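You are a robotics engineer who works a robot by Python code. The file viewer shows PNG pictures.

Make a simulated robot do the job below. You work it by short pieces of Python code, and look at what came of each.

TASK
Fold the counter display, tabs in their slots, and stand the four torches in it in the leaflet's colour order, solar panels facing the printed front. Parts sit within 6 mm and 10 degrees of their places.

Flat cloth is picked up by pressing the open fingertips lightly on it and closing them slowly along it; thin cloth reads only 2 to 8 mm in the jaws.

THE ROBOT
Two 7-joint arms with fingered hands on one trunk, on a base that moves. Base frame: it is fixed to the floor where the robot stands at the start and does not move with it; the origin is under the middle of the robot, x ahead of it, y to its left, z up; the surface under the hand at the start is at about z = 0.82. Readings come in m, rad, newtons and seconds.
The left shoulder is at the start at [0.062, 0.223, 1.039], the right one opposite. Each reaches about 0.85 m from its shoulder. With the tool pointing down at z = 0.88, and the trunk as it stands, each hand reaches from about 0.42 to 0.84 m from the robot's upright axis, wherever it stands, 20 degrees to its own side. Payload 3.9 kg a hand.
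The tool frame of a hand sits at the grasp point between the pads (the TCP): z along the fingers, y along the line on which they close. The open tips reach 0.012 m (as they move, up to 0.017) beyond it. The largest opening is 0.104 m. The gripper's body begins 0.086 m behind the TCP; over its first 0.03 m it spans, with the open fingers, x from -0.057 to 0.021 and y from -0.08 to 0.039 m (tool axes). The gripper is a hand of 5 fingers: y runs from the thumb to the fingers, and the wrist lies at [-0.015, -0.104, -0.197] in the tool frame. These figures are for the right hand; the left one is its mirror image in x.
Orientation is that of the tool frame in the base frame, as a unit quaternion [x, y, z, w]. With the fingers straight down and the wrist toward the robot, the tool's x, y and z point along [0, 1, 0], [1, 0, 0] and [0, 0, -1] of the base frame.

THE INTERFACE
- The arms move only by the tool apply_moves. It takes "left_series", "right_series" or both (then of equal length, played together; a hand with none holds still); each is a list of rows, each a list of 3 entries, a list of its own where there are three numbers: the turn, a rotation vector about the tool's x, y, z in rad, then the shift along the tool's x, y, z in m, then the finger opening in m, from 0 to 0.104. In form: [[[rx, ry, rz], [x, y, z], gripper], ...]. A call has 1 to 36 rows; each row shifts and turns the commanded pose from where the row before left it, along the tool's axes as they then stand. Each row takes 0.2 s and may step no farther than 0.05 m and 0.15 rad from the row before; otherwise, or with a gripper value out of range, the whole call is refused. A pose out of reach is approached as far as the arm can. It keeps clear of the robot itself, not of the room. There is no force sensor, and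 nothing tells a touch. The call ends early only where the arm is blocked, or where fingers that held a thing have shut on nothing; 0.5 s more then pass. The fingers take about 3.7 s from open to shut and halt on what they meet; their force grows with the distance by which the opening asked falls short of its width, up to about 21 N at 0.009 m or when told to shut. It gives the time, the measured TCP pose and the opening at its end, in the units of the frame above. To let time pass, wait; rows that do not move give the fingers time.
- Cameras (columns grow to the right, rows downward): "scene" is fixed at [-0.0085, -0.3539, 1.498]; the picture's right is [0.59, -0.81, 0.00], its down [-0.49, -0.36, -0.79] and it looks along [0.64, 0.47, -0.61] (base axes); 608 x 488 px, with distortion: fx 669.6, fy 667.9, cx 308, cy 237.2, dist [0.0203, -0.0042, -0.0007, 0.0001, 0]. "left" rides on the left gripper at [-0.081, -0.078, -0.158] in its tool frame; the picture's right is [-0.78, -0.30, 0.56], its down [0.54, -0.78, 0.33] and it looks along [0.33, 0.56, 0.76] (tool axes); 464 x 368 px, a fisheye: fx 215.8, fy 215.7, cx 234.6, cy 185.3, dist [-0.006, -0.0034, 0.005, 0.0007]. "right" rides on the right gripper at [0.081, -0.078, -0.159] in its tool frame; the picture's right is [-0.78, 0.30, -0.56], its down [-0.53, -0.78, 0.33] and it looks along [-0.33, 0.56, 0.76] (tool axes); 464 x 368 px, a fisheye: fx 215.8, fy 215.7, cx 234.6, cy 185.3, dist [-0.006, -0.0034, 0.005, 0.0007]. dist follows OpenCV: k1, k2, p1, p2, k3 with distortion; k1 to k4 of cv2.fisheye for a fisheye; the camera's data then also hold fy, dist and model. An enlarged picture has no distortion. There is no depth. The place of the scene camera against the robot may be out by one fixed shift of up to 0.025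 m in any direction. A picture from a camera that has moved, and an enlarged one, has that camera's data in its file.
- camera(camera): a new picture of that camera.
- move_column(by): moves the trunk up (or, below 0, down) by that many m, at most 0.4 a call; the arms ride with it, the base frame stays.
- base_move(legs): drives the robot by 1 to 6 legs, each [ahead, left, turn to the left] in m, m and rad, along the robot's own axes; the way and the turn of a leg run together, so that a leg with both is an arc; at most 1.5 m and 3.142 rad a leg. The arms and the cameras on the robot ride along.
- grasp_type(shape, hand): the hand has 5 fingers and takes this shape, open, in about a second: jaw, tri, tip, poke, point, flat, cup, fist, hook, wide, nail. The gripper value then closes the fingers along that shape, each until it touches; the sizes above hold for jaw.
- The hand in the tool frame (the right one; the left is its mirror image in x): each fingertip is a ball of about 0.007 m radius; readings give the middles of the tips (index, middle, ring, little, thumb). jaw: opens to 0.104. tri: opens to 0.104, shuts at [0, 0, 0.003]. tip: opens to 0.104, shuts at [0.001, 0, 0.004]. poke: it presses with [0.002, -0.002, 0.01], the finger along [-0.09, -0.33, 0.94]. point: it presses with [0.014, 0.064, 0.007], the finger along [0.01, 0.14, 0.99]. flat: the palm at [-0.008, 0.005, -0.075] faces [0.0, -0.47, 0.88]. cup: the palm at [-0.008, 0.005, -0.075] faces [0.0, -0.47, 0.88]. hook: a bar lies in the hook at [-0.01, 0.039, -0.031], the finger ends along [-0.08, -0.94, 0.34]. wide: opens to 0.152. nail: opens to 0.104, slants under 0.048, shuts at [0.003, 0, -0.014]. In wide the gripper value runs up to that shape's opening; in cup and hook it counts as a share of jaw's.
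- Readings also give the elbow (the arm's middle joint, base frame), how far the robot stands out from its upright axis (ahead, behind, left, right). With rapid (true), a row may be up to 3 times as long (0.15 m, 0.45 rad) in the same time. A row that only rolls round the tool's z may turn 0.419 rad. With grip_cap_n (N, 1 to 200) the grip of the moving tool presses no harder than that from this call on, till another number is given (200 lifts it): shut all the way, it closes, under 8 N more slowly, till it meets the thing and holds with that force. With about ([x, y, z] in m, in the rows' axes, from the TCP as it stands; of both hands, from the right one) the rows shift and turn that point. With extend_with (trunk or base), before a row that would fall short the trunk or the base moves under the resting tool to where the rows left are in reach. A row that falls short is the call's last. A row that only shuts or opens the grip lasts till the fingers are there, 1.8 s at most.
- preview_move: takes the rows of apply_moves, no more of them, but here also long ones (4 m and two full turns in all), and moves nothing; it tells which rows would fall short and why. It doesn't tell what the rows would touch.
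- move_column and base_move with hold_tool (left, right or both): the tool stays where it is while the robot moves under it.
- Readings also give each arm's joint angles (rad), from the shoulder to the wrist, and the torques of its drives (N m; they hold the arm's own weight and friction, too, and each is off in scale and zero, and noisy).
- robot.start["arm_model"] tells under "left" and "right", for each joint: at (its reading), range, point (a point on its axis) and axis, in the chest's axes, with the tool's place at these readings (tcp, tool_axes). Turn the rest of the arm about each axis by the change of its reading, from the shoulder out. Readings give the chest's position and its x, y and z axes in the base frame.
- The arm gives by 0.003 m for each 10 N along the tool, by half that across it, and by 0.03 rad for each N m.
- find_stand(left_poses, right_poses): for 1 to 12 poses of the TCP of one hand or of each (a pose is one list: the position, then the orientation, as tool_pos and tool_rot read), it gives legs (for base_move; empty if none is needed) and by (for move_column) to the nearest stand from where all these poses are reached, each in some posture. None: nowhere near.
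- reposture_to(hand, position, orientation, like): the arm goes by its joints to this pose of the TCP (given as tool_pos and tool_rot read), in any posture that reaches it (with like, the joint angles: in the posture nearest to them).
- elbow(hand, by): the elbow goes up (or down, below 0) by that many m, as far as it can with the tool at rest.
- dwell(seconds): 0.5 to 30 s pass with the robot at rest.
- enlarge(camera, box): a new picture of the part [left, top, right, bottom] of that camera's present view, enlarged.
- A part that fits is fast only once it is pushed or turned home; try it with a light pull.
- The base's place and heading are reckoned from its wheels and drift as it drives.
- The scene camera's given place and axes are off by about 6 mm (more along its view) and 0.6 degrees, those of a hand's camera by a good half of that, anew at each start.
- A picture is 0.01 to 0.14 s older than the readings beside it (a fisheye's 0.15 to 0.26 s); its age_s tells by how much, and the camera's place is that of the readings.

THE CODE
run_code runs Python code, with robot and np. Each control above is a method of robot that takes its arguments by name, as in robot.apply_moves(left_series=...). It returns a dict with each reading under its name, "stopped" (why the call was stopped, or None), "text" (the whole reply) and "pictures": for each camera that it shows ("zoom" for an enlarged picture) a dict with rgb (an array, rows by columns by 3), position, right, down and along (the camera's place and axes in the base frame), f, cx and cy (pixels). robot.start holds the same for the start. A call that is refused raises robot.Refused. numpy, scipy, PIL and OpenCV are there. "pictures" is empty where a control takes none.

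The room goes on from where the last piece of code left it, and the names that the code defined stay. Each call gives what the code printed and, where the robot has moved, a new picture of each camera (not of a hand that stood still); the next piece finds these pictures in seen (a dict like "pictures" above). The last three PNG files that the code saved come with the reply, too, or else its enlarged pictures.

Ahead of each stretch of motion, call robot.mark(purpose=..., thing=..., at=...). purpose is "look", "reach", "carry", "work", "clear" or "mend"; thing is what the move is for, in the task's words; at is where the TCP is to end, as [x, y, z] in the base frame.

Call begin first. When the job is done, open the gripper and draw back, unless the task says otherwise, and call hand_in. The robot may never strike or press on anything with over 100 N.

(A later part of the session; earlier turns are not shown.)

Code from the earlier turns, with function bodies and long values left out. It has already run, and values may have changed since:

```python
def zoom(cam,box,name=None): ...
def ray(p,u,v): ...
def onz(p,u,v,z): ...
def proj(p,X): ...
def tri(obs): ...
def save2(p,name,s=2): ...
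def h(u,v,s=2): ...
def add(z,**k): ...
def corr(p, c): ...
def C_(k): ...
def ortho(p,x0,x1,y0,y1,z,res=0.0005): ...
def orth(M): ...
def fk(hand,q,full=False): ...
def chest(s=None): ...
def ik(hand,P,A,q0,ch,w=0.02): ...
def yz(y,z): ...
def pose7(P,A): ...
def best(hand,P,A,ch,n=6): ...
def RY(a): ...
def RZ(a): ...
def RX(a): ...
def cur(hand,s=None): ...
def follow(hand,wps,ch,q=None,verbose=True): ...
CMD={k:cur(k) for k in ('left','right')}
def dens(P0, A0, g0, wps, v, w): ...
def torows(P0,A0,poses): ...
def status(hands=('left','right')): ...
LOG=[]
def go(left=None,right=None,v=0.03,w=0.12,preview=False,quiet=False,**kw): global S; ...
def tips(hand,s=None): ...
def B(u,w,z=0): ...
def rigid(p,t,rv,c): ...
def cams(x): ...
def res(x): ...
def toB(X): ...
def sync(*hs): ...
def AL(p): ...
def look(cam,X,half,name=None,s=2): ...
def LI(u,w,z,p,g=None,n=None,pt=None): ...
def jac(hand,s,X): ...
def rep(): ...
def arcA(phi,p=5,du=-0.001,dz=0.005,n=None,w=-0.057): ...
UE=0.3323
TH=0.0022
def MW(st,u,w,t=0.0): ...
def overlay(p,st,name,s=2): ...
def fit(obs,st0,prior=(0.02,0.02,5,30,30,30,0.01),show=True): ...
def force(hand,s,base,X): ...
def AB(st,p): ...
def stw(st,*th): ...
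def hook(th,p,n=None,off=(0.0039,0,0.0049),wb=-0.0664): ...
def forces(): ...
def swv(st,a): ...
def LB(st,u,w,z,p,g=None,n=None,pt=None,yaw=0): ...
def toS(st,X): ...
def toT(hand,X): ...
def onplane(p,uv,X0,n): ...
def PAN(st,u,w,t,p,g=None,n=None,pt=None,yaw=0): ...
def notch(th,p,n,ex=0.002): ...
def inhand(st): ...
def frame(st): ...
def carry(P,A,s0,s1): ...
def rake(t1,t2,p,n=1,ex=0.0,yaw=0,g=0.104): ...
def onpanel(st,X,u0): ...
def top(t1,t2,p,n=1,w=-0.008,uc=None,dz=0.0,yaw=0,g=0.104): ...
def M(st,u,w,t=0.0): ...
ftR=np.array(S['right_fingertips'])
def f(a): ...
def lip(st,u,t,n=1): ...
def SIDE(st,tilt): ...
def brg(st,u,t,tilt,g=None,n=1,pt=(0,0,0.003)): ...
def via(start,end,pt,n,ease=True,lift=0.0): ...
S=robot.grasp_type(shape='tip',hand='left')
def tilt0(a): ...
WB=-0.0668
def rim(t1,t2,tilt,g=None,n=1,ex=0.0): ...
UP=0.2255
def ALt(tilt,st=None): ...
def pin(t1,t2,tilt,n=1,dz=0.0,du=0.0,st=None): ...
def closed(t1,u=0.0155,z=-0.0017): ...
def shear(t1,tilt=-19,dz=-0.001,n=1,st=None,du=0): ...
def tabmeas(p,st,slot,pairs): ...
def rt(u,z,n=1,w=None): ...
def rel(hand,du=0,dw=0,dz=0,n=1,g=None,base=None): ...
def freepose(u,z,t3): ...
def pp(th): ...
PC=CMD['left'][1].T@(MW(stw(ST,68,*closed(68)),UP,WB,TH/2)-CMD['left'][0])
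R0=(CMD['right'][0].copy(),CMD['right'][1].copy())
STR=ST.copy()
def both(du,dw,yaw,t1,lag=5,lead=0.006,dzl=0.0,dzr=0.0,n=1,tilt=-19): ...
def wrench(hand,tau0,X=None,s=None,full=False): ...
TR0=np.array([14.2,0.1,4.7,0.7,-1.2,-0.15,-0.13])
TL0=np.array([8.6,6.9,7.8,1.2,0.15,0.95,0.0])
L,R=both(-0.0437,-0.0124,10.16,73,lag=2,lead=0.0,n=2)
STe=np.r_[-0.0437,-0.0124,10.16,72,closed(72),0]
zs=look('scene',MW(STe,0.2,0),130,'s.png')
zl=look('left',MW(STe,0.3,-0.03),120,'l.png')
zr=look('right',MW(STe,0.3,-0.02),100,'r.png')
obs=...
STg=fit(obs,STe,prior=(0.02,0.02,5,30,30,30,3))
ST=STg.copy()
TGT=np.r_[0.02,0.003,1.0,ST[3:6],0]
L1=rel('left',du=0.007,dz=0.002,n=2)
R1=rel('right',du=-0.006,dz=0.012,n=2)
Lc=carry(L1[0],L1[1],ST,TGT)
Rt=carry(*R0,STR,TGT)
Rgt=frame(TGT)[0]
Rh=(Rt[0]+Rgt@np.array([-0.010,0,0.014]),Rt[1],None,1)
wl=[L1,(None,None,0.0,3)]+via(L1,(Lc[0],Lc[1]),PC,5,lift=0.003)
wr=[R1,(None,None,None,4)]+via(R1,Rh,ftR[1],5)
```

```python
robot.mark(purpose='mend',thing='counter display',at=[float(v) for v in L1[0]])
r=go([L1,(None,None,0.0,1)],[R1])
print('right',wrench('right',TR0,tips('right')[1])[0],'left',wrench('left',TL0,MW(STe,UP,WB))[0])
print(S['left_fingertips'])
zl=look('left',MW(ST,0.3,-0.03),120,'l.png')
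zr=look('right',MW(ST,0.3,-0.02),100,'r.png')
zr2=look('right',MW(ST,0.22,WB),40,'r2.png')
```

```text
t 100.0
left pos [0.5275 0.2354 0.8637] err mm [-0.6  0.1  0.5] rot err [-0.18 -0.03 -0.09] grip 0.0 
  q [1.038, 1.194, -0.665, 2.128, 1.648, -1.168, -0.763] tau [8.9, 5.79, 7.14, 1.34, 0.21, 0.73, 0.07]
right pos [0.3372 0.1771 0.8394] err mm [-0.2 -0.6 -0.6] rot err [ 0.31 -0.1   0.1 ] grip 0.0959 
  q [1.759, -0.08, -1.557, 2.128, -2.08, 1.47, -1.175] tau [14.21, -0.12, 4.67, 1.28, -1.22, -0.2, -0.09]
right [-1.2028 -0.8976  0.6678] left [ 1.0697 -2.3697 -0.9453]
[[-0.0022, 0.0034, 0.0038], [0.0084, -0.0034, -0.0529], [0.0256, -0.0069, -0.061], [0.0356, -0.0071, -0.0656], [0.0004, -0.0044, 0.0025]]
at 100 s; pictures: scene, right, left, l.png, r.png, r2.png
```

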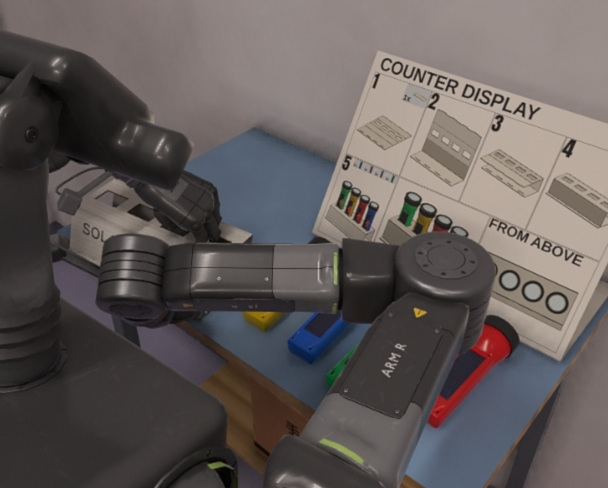

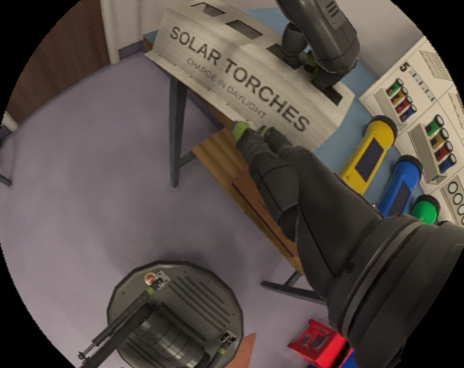

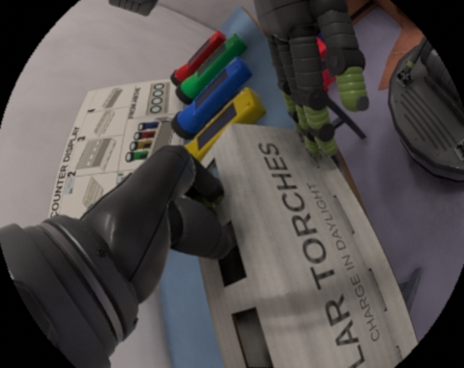

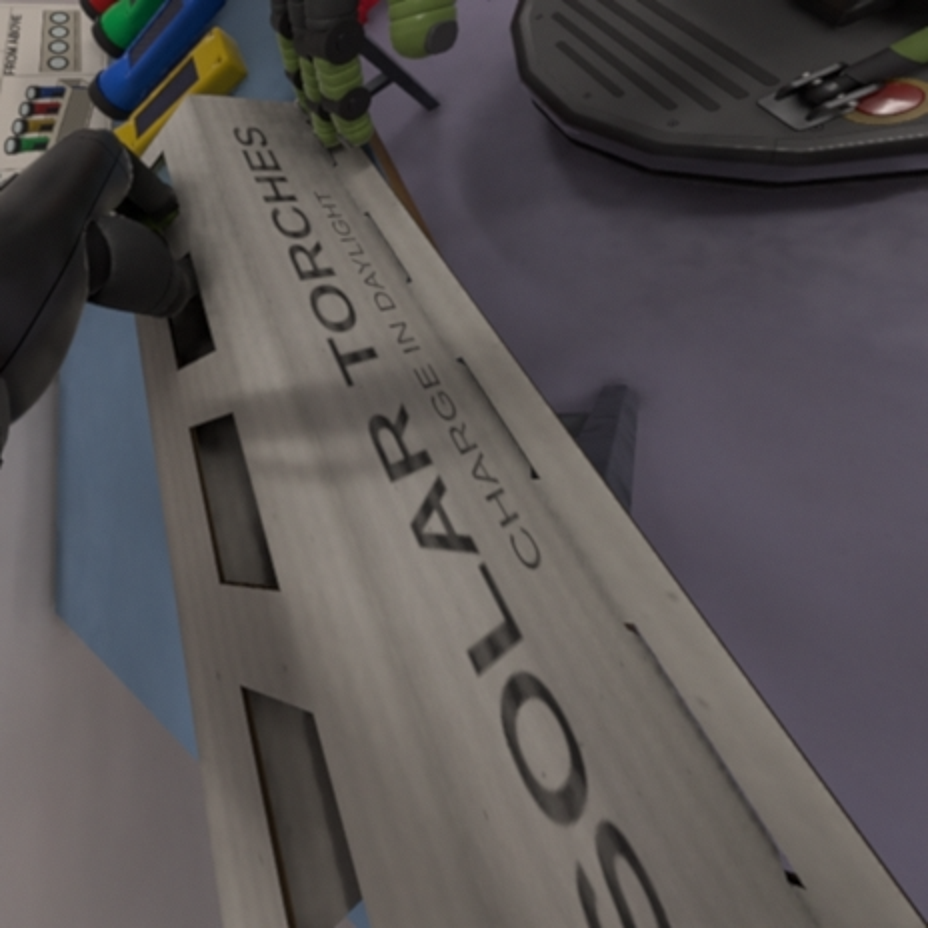

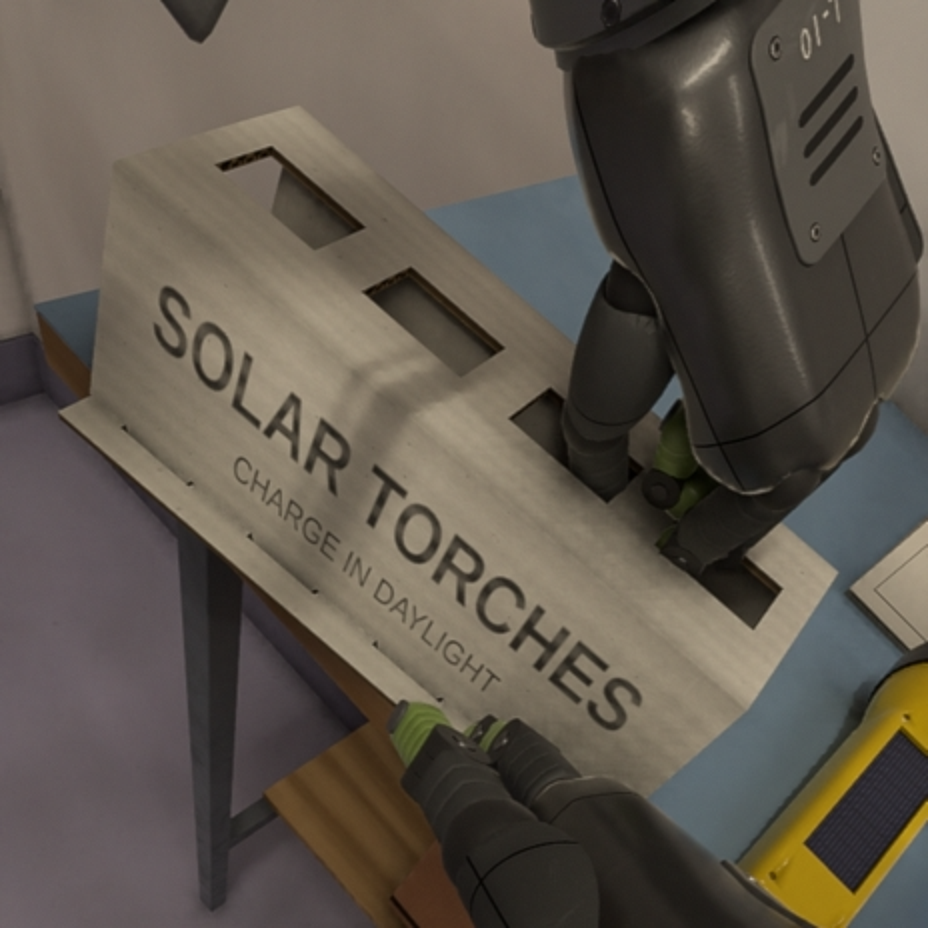

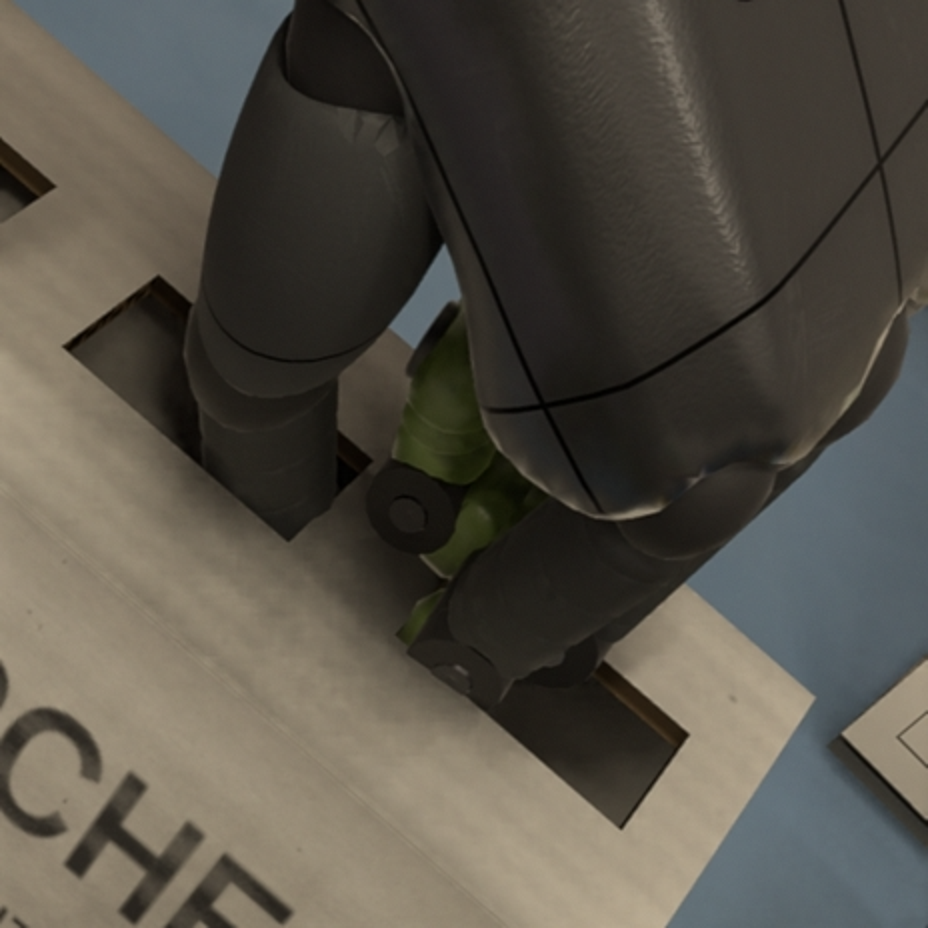

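```python
obs=[(zr,{'cFLo':(89,393),'cNL':(58,413),'k3Lo':(115,164),'k2Lo':(298,106),'k2Ro':(838,573),'h1FLo':(214,166),'h1NLo':(271,145),'h1NRo':(366,227),'h1FRo':(315,250),'h2FLo':(362,293),'h2NLo':(410,266),'h2NRo':(505,349),'h2FRo':(462,378),'h3FLo':(508,419),'h3NLo':(549,386),'h3FRo':(607,502),'h4FLo':(654,545),'h4NRo':(783,589),'h4FRo':(754,630),'s1NL':(119,427),'s2NL':(245,535),'s3NL':(371,644)}),
(zl,{'h2NRo':(189,429),'h2FRo':(232,412),'h2FLo':(280,591),'h2NLo':(219,583),'h1NRo':(240,686),'h1FRo':(315,713),'s1NR':(634,624),'s1NL':(806,889),'s2NR':(462,358),'s2NL':(540,479),'s3NR':(368,212),'s3NL':(412,281)})]
STg=fit(obs,ST,prior=(0.02,0.02,5,30,30,30,3))
print('pinch pt in cmd tool',CMD['left'][1].T@(MW(STg,UP,WB,TH/2)-CMD['left'][0]))
print(np.round([toS(STg,x) for x in tips('right')],4))
```

```text
state [ -0.0448  -0.0096   7.6621  68.767  111.5955  69.1578  -0.1727] +- [0.001  0.0009 0.1676 0.3887 0.4672 0.6925 0.2827] res mm [0.7 0.5 0.9 0.9 0.4 0.1 0.3 0.3 0.6 0.4 0.1 0.5 0.7 0.2 0.4 0.5 0.2 0.4 0.1 0.3 0.3 0.2 0.1 0.7 0.2 0.5 0.3 0.4 0.2 0.4 0.2 0.2 0.6 0.2]
pinch pt in cmd tool [-0.0037  0.0014 -0.0253]
[[-0.0101 -0.0733  0.0264]
 [ 0.0038 -0.0909  0.0127]
 [ 0.0016 -0.1142  0.0121]
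 [-0.01   -0.1442  0.0233]
 [-0.0482 -0.0632  0.0627]]
at 100 s; pictures: none, as the robot has not moved
```

```python
ST=STg.copy();ST[6]=0
TGT=np.r_[0.02,0.003,0.0,ST[3:6],0]
Lc=carry(*CMD['left'],ST,TGT)
Rt=carry(*R0,STR,TGT);Rgt=frame(TGT)[0]
Rh=(Rt[0]+Rgt@np.array([-0.003,0,0.014]),Rt[1],None,1)
wl=via(CMD['left'],(Lc[0]+[0,0,0.0005],Lc[1]),PC,5,lift=0.004)
wr=[(None,None,None,1)]+via(CMD['right'],Rh,ftR[1],5,lift=0.004)
robot.mark(purpose='mend',thing='counter display',at=[float(v) for v in Lc[0]])
r=go(wl,wr)
print('right',wrench('right',TR0,tips('right')[1])[0],'left',wrench('left',TL0,MW(TGT,UP,WB))[0])
zs=look('scene',MW(TGT,0.2,0),130,'s.png')
zl=look('left',MW(TGT,0.3,-0.03),120,'l.png')
zr=look('right',MW(TGT,0.3,-0.02),100,'r.png')
```

```text
t 101.7
left pos [0.5848 0.232  0.8636] err mm [-0.1 -0.5 -0.1] rot err [-0.06 -0.09 -0.08] grip 0.0 
  q [1.147, 1.0, -0.702, 1.859, 1.688, -1.314, -0.995] tau [10.71, 5.23, 7.67, 2.1, 0.41, 0.8, 0.06]
right pos [0.3868 0.2103 0.8428] err mm [0.4 1.7 0.8] rot err [-0.03  0.09 -0.12] grip 0.0959 
  q [1.77, -0.141, -1.552, 1.923, -2.068, 1.489, -1.145] tau [14.75, -0.09, 5.73, 0.93, -1.29, -0.21, -0.07]
right [-0.9381 -0.388   2.3874] left [-0.1537 -3.3258  2.7016]
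at 102 s; pictures: scene, right, left, s.png, l.png, r.png
```

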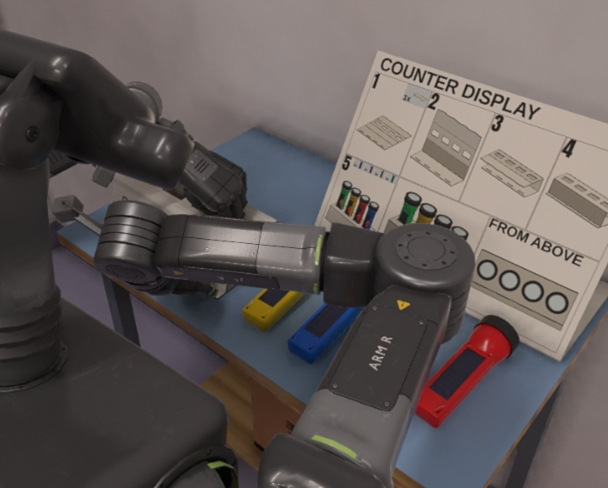

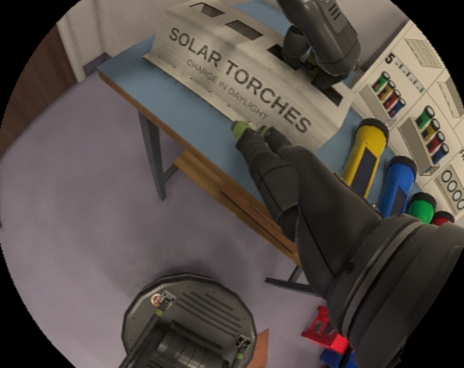

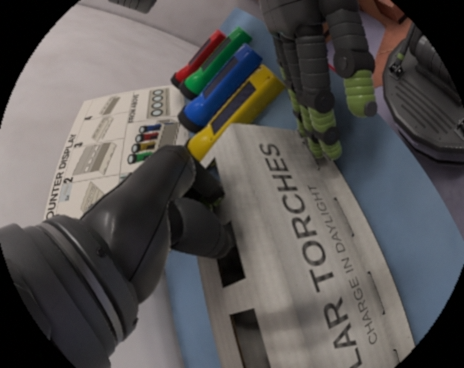

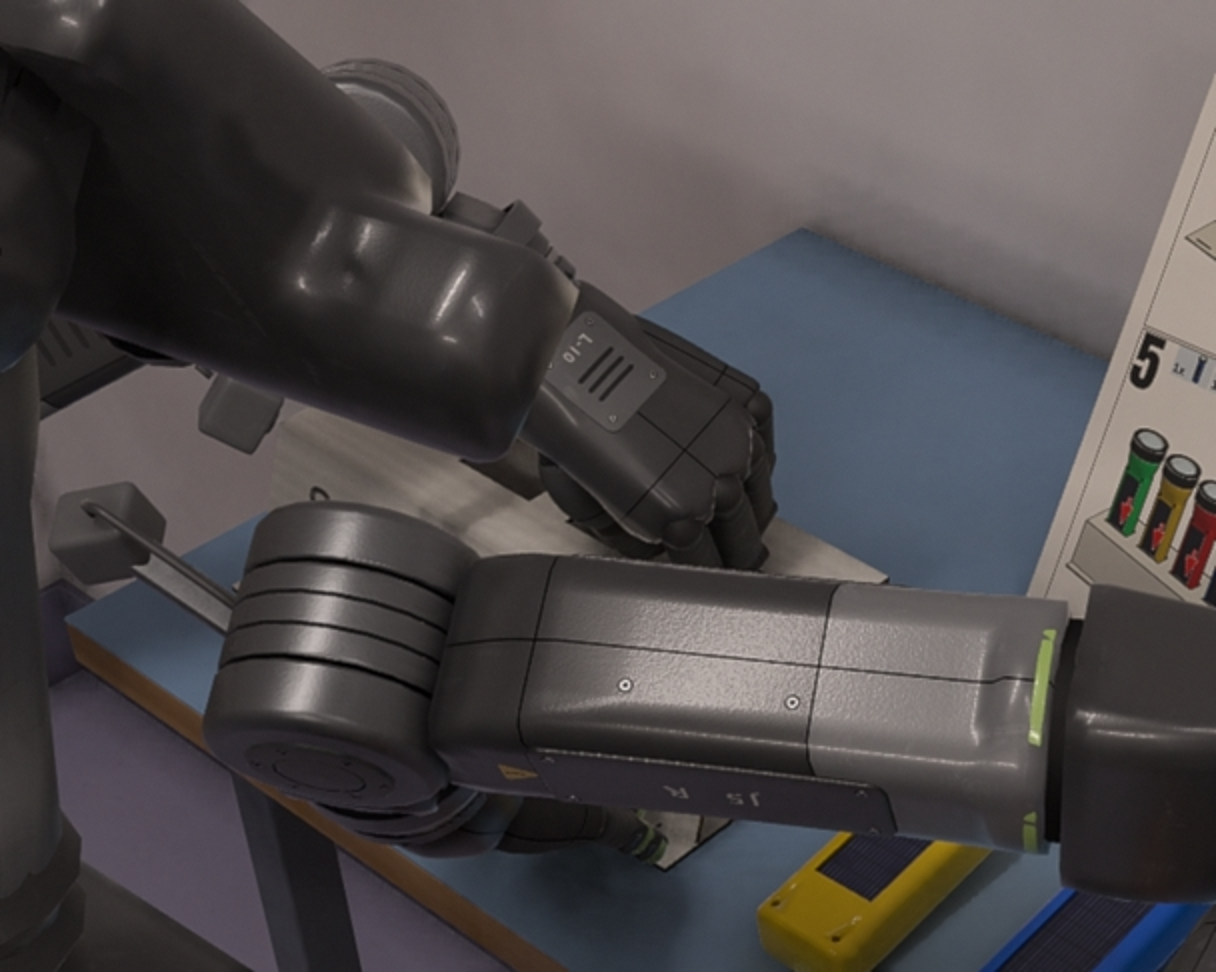

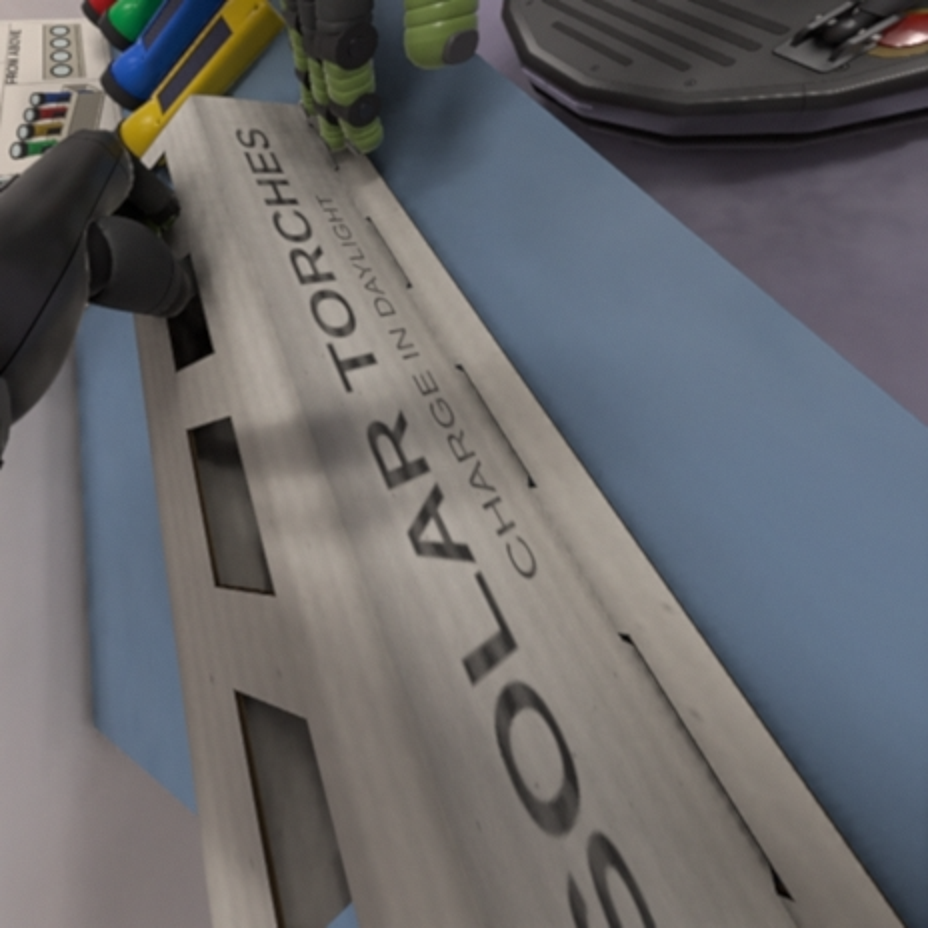

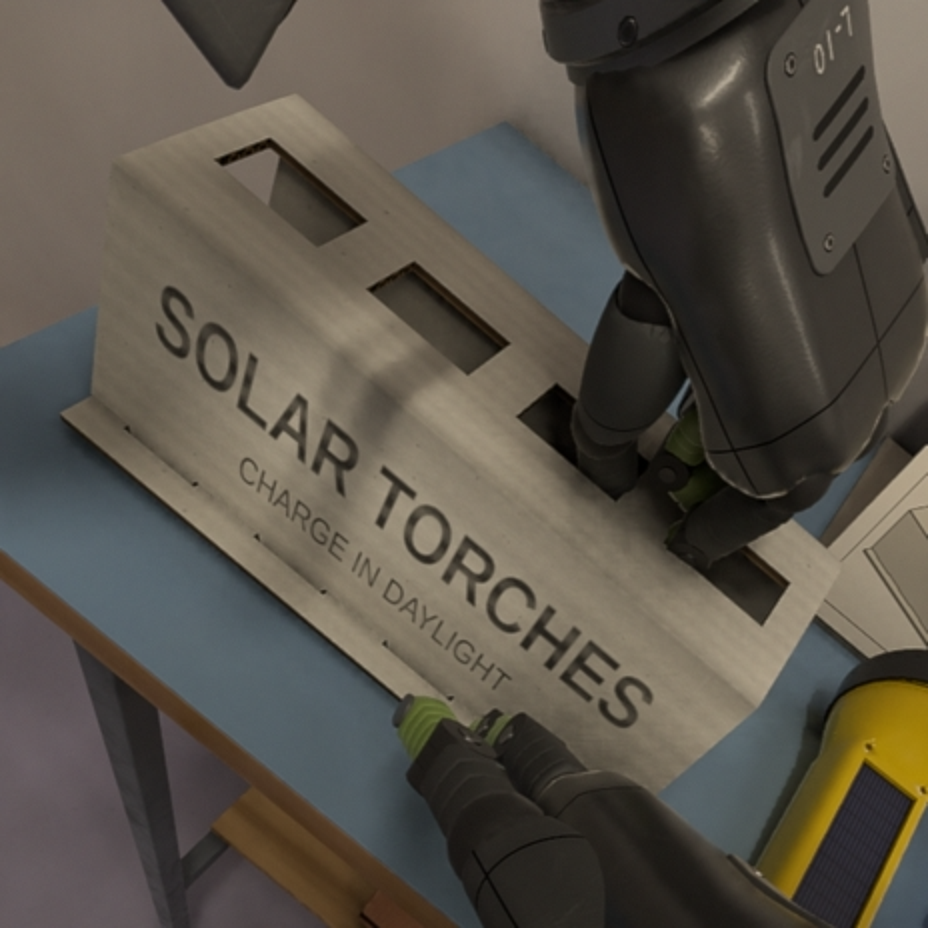

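```python
obs=[(zr,{'cFLo':(90,392),'cNL':(59,413),'k3Lo':(114,160),'k2Lo':(296,93),'k2Ro':(843,568),'h1FLo':(213,161),'h1NLo':(271,137),'h1NRo':(369,220),'h1FRo':(318,247),'h2FLo':(366,290),'h2NLo':(415,260),'h2NRo':(512,344),'h2FRo':(469,376),'h3FLo':(515,417),'h3NLo':(557,382),'h3FRo':(616,501),'h4FLo':(664,544),'h4NRo':(790,584),'h4FRo':(762,627),'s1NL':(122,428),'s2NL':(253,536),'s3NL':(381,644)}),
(zl,{'h2NRo':(186,431),'h2FRo':(229,416),'h2FLo':(275,596),'h2NLo':(215,586),'h1NRo':(234,689),'h1FRo':(307,720),'s1NR':(628,635),'s1NL':(796,901),'s2NR':(461,365),'s2NL':(537,488),'s3NR':(370,217),'s3NL':(413,287)}),
(zs,{'cNR':(666,869),'k2Ro':(888,578)})]
STg=fit(obs,TGT,prior=(0.02,0.02,5,30,30,30,3))
print('pinch pt in cmd tool',CMD['left'][1].T@(MW(STg,UP,WB,TH/2)-CMD['left'][0]))
print(np.round([toS(STg,x) for x in tips('right')],4))
print('cmd mid tip',toS(STg,CMD['right'][0]+CMD['right'][1]@ftR[1]),'ring',toS(STg,CMD['right'][0]+CMD['right'][1]@ftR[2]))
print(S['right_fingertips'])
c1=look('left',MW(STg,0.008,-0.08),34,'l.png')
print(robot.start['text'][:6000] if 'text' in robot.start else robot.start.keys())
```

```text
state [  0.0218   0.0051  -0.9437  68.8375 111.1516  69.2038   0.6175] +- [0.0007 0.0007 0.1552 0.3543 0.4531 0.6887 0.2508] res mm [0.6 0.3 0.8 1.2 1.1 0.5 0.3 0.5 0.5 0.3 0.3 0.6 0.8 0.2 0.1 0.3 0.4 0.6 0.2 0.4 0.4 0.3 0.1 0.8 0.4 0.4 0.2 0.  0.3 0.8 0.1 0.1 0.9 0.1 0.5 0.7]
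pinch pt in cmd tool [-0.0038  0.0006 -0.026 ]
[[-0.0108 -0.07    0.0293]
 [ 0.0025 -0.0881  0.0156]
 [ 0.002  -0.1116  0.0165]
 [-0.013  -0.1409  0.0266]
 [-0.0484 -0.0586  0.0657]]
cmd mid tip [ 0.0017 -0.09    0.0139] ring [ 0.     -0.1122  0.0149]
[[0.0122, 0.0959, -0.0251], [-0.0112, 0.1065, -0.0196], [-0.033, 0.0998, -0.0254], [-0.0548, 0.0761, -0.0375], [0.0404, 0.0561, -0.0473]]
t: 0.0
left_tool_pos: [0.4755, 0.3362, 1.0999]
left_tool_rot: [0.707, 0.708, 0.0, 0.0]
left_grip_width: 0.1038
left_shape: jaw
left_fingertips: [[-0.0069, 0.0581, 0.0035], [0.0102, 0.0589, 0.004], [0.0281, 0.0598, -0.0005], [0.0425, 0.0568, -0.019], [0.0008, -0.0587, 0.0019]]
left_joint angles: [1.773, 0.979, -0.62, 1.834, 1.312, -2.035, 0.625]
left_joint torques: [10.62, -0.04, 5.11, 0.11, -0.42, 0.62, 0.05]
left_elbow: [0.2559, 0.4847, 1.0603]
right_tool_pos: [0.4772, -0.148, 1.1063]
right_tool_rot: [0.707, 0.707, -0.002, 0.002]
right_grip_width: 0.1037
right_shape: jaw
right_fingertips: [[0.0056, 0.0577, 0.003], [-0.0114, 0.0593, 0.0044], [-0.0281, 0.0587, 0.0006], [-0.0421, 0.0576, -0.0192], [-0.0004, -0.0595, 0.0022]]
right_joint angles: [1.998, 0.644, -0.935, 1.881, -1.789, 2.014, -2.054]
right_joint torques: [15.76, -1.23, 3.95, -0.8, -1.06, -0.37, -0.04]
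right_elbow: [0.3236, -0.4106, 1.1147]
trunk travel left (down, up): [-0.165, 0.227]
robot x, y, heading: [-0.0027, -0.0022, 0.0]
stands out: [0.554, 0.423, 0.576, 0.475]
chest position: [0.0321, 0.0072, 1.0467]
chest axes: [[0.9816, -0.0015, -0.191], [0.0, 1.0, -0.0076], [0.191, 0.0075, 0.9816]]
at 102 s; pictures: l.png
```

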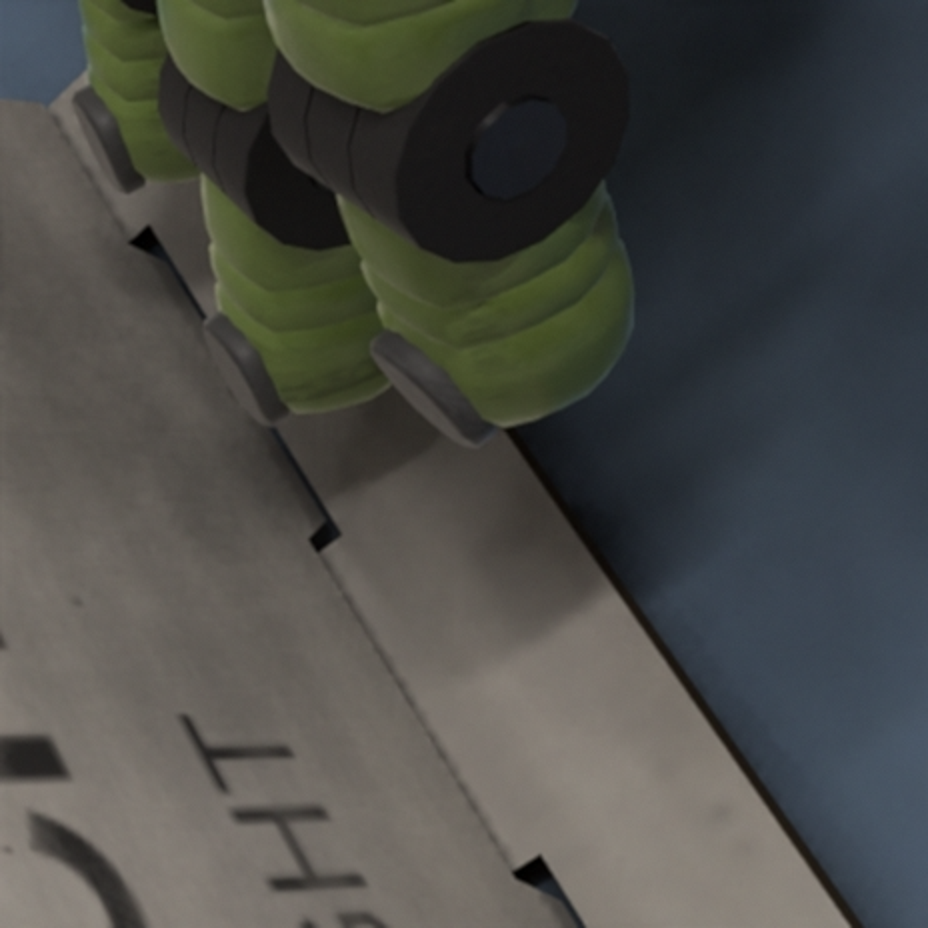

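```python
ST=STg.copy();ST[6]=0;Rg=frame(ST)[0]
TR0=np.array(S['right_joint torques']);TL0=np.array(S['left_joint torques'])
LN=(CMD['left'][0].copy(),CMD['left'][1].copy())
wr=[rt(0.006,0.008,2,w=-0.062),rt(0.002,-0.014,3,w=-0.062)]
wl=[(None,None,None,5),rel('left',du=0.008,dz=0.005,n=3)]
robot.mark(purpose='mend',thing='tabs out of their slots, to seat them again upright',at=[float(v) for v in wl[-1][0]])
r=go(wl,wr)
def forces(): print('right',wrench('right',TR0,tips('right')[1])[0].round(1),'left',wrench('left',TL0,MW(ST,UP,WB))[0].round(1))
forces()
print(np.round([toS(ST,x) for x in tips('right')],4))
zr=look('right',MW(ST,0.3,-0.02),100,'r.png')
c1=look('left',MW(ST,0.008,-0.06),40,'l.png')
```

```text
t 103.8
left pos [0.5938 0.232  0.8694] err mm [0.9 0.1 0.7] rot err [-0.06  0.02 -0.08] grip 0.0 
  q [1.173, 0.976, -0.705, 1.817, 1.686, -1.335, -1.005] tau [11.26, 4.67, 6.98, 2.89, 0.75, 0.39, 0.11]
right pos [0.3932 0.2387 0.8212] err mm [4.7 2.2 7.1] rot err [ 0.52 -3.41 -0.14] grip 0.0959 
  q [1.752, -0.229, -1.623, 1.833, -2.164, 1.457, -1.122] tau [8.62, -0.03, 1.03, 1.39, 2.77, -0.59, 0.11]
right [ -1.7  -1.2 -14.7] left [-2.3 -1.2  0.7]
[[-0.0069 -0.0414  0.0138]
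 [ 0.0119 -0.059   0.0064]
 [ 0.0092 -0.0821  0.0056]
 [-0.0089 -0.1123  0.01  ]
 [-0.0466 -0.0305  0.048 ]]
at 104 s; pictures: scene, right, left, r.png, l.png
```

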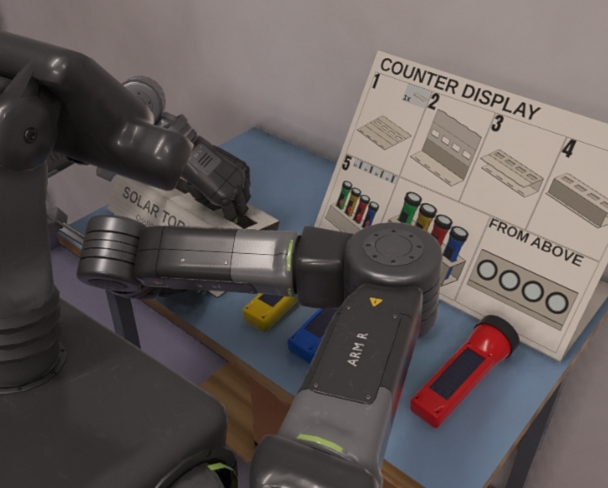

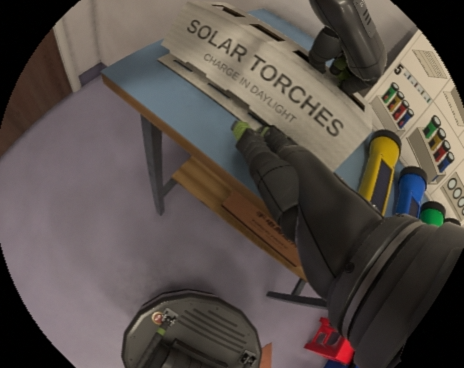

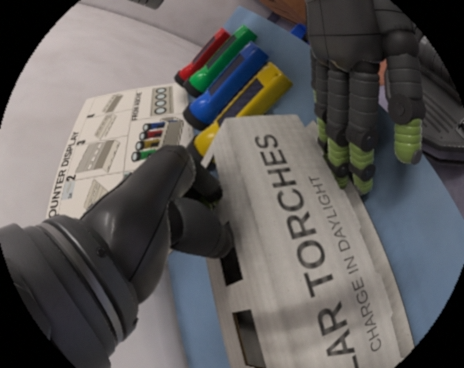

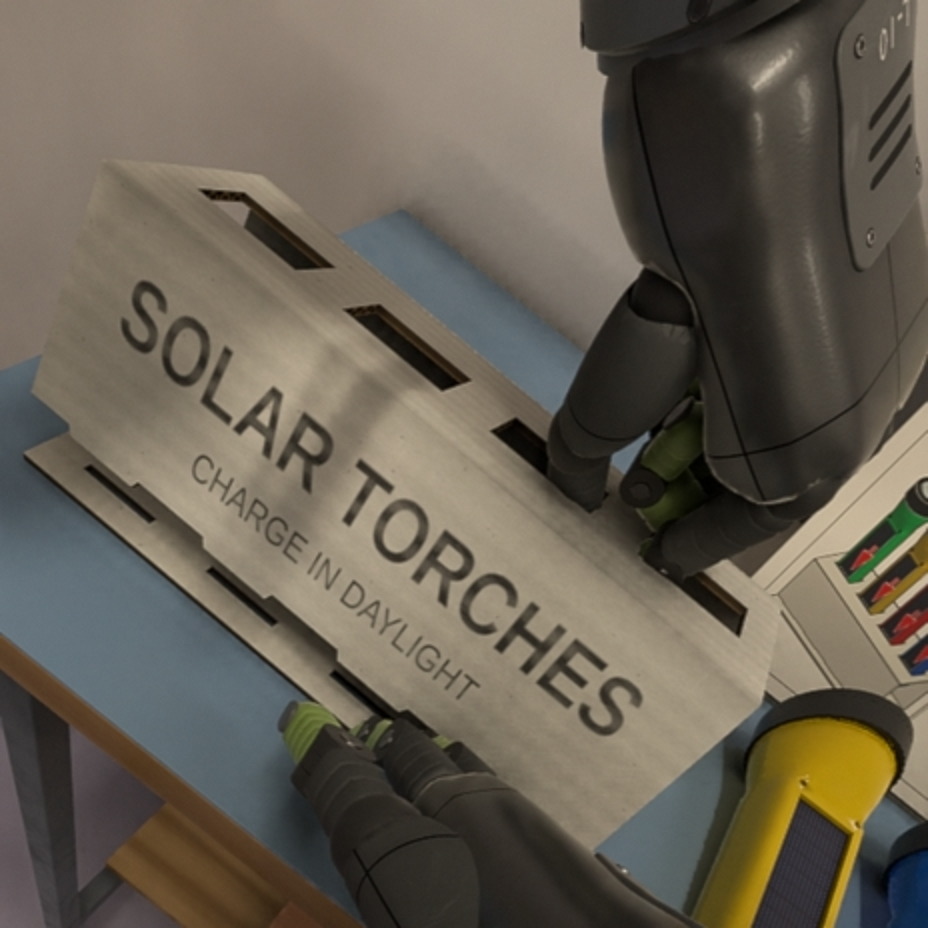

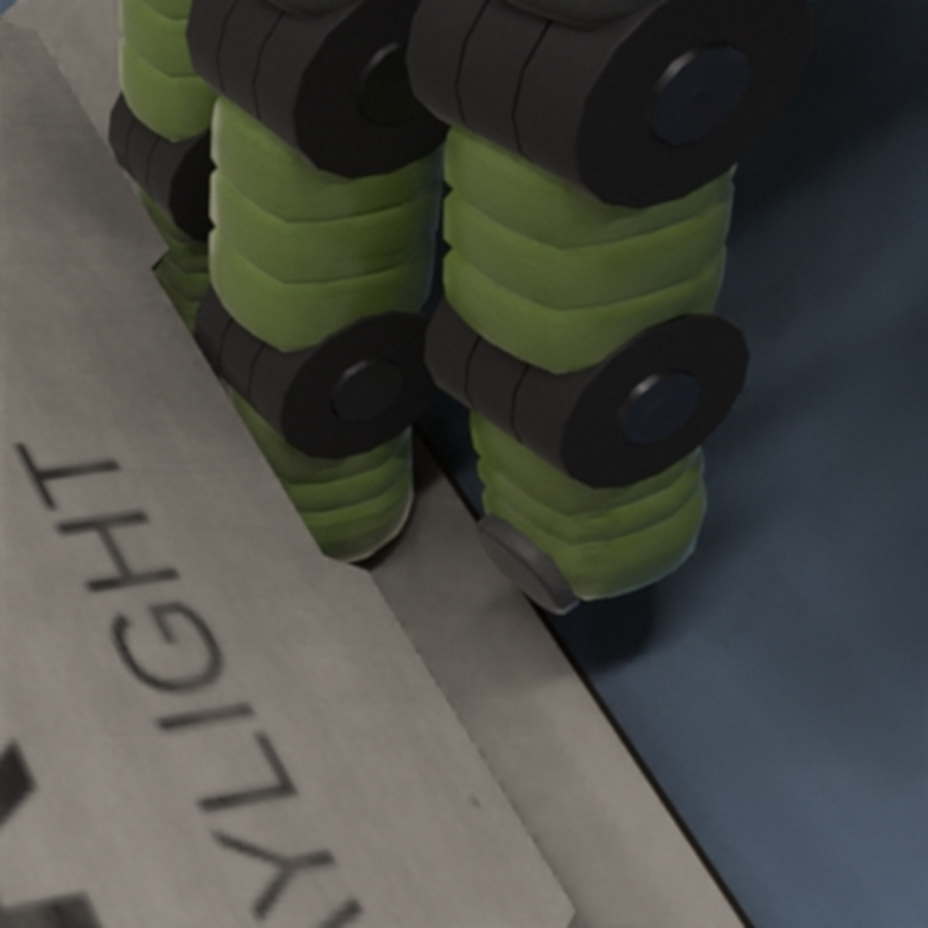

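```python
STe=np.r_[ST[:3],60,110,68,0]
zl=look('left',MW(STe,0.3,-0.03),120,'l.png')
obs=[(zr,{'cFLo':(31,391),'cNL':(24,455),'k3Lo':(104,159),'k2Lo':(263,176),'k2Ro':(781,606),'h1FLo':(196,189),'h1NLo':(247,192),'h1NRo':(335,267),'h1FRo':(295,271),'h2FLo':(342,309),'h2NLo':(381,304),'h2NRo':(472,380),'h2FRo':(443,391),'h3FLo':(490,431),'h3NLo':(517,417),'h4NRo':(748,611),'h4FRo':(740,637),'s1NL':(83,469),'s1NR':(149,523),'s1FR':(157,518),'s2NL':(204,570),'s2NR':(272,626),'s2FR':(279,620),'s3NL':(328,674)})]
STg=fit(obs,STe,prior=(0.01,0.01,3,30,30,30,0.3))
print('tab',M(np.r_[0,0,0,STg[3:6],0],UE+0.0032,0,TH))
print('pinch pt in cmd tool',CMD['left'][1].T@(MW(STg,UP,WB,TH/2)-CMD['left'][0]))
print(np.round([toS(STg,x) for x in tips('right')],4))
print('cmd mid tip',toS(STg,CMD['right'][0]+CMD['right'][1]@ftR[1]))
```

```text
state [  0.0285   0.0086  -2.7805  66.9692 104.3285  66.1416   0.375 ] +- [0.0013 0.0014 0.2233 0.4397 0.523  0.7815 0.2214] res mm [0.3 1.1 0.7 0.7 0.1 0.3 0.9 0.3 0.2 0.1 0.5 0.  0.5 0.1 0.1 0.7 0.5 0.6 0.2 0.5 0.5 0.3 0.7 0.4]
tab [0.0048 0.     0.0175]
pinch pt in cmd tool [-0.0037 -0.0004 -0.0275]
[[-0.0121 -0.0455  0.0138]
 [ 0.0072 -0.0624  0.0064]
 [ 0.0052 -0.0856  0.0056]
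 [-0.0118 -0.1164  0.01  ]
 [-0.0522 -0.0358  0.048 ]]
cmd mid tip [-0.0026 -0.0658 -0.014 ]
at 104 s; pictures: l.png
```

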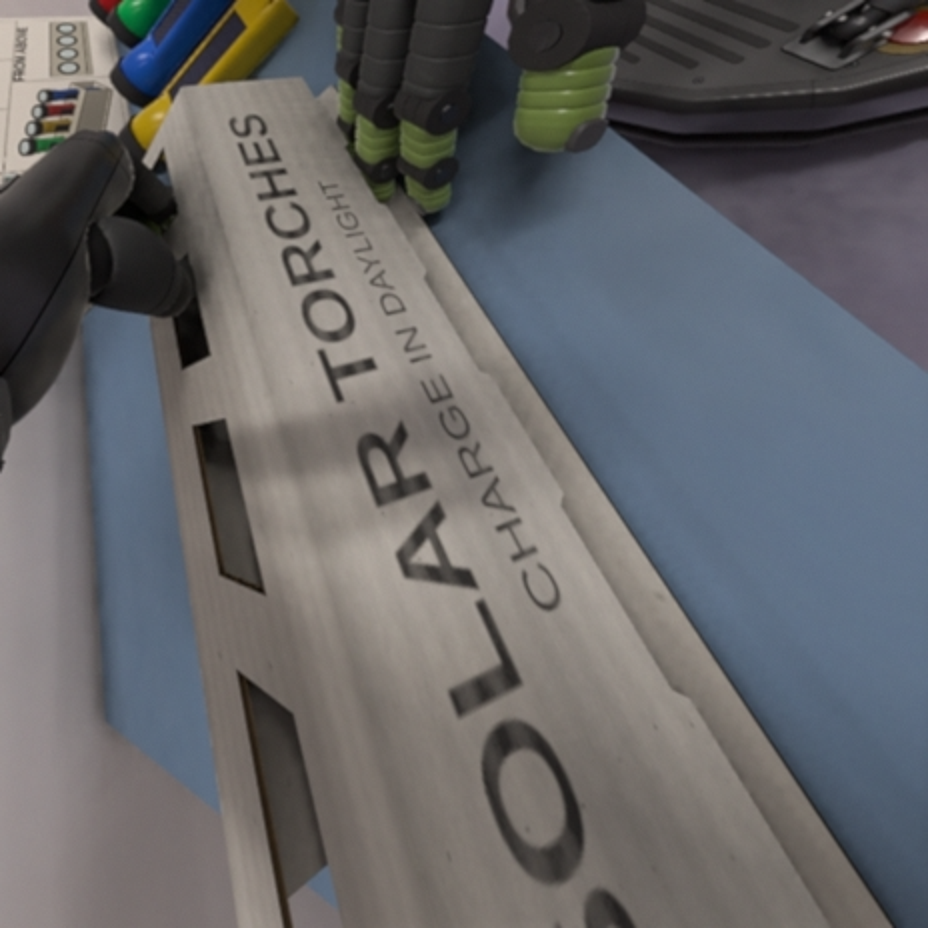

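```python
obs+=[(zl,{'h2NRo':(192,424),'h2FRo':(225,418),'h2FLo':(266,596),'h2NLo':(219,575),'h1NRo':(238,671),'h1FRo':(296,716),'cFRo':(302,78),'k3Ro':(183,86),'cNR':(334,86)})]
STg=fit(obs,STe,prior=(0.01,0.01,3,30,30,30,0.3))
print('tab',M(np.r_[0,0,0,STg[3:6],0],UE+0.0032,0,TH))
ST=STg.copy();ST[6]=0;Rg=Rb=frame(ST)[0];AL0=Rb@RY(24+19)@Rb.T@CMD['left'][1]
PC=CMD['left'][1].T@(MW(ST,UP,WB,TH/2)-CMD['left'][0]);print(PC)
for u in (0.030,0.033,0.036): print(u,closed(92,u,0.0003))
t3=ST[5]
pts=[(0.014,0.018),(0.022,0.014),(0.028,0.007),(0.032,0.001)]
an=[freepose(u,z,t3) for u,z in pts];print(np.round(an,1))
wl=[pin(*a,-19,1) for a in an[:-1]]+[pin(*an[-1],-19,2,dz=-0.002)]
wr=[(None,None,None,1),rt(0.0025,-0.003,3)]
robot.mark(purpose='mend',thing='counter display: front fold',at=[float(v) for v in wl[-1][0]])
r=go(wl,wr)
forces()
STe=stw(ST,*an[-1],t3)
zr=look('right',MW(STe,0.3,-0.02),100,'r.png')
zl=look('left',MW(STe,0.3,-0.03),120,'l.png')
```

```text
state [  0.0289   0.0074  -2.9116  67.8154 103.0709  67.3511   0.5324] +- [0.001  0.0009 0.1656 0.3809 0.4468 0.559  0.2071] res mm [0.3 1.  0.9 0.7 0.3 0.4 1.1 0.1 0.5 0.2 0.6 0.1 0.6 0.2 0.2 0.4 0.6 0.6 0.4 0.5 0.7 0.4 0.8 0.4 0.7 0.7 0.5 0.1 0.7 0.5 0.9 1.2 1.6]
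tab [0.0047 0.     0.018 ]
[-0.0039  0.001  -0.0278]
0.03 [ 87.6602 103.975 ]
0.033 [ 88.1736 105.9502]
0.036 [ 88.7766 107.8599]
[[ 57.5 110.8]
 [ 48.5 118.6]
 [ 42.2 125.6]
 [ 37.9 130.8]]
t 105.8
left pos [0.6194 0.2283 0.8534] err mm [-2.7 -0.8  6.7] rot err [-0.38  0.13 -0.25] grip 0.0 
  q [1.185, 0.901, -0.731, 1.7, 1.655, -1.339, -1.07] tau [8.07, 3.66, 2.95, 0.66, -0.95, 0.33, -0.13]
right pos [0.3976 0.2375 0.8303] err mm [3.7 1.5 5.2] rot err [ 0.26 -2.74  0.22] grip 0.0959 
  q [1.765, -0.215, -1.599, 1.819, -2.131, 1.449, -1.161] tau [8.49, -3.01, 1.96, 2.75, 2.85, -0.44, 0.21]
right [ -6.3  -0.5 -12.6] left [  5.4  -3.3 -10.6]
at 106 s; pictures: scene, right, left, r.png, l.png
```

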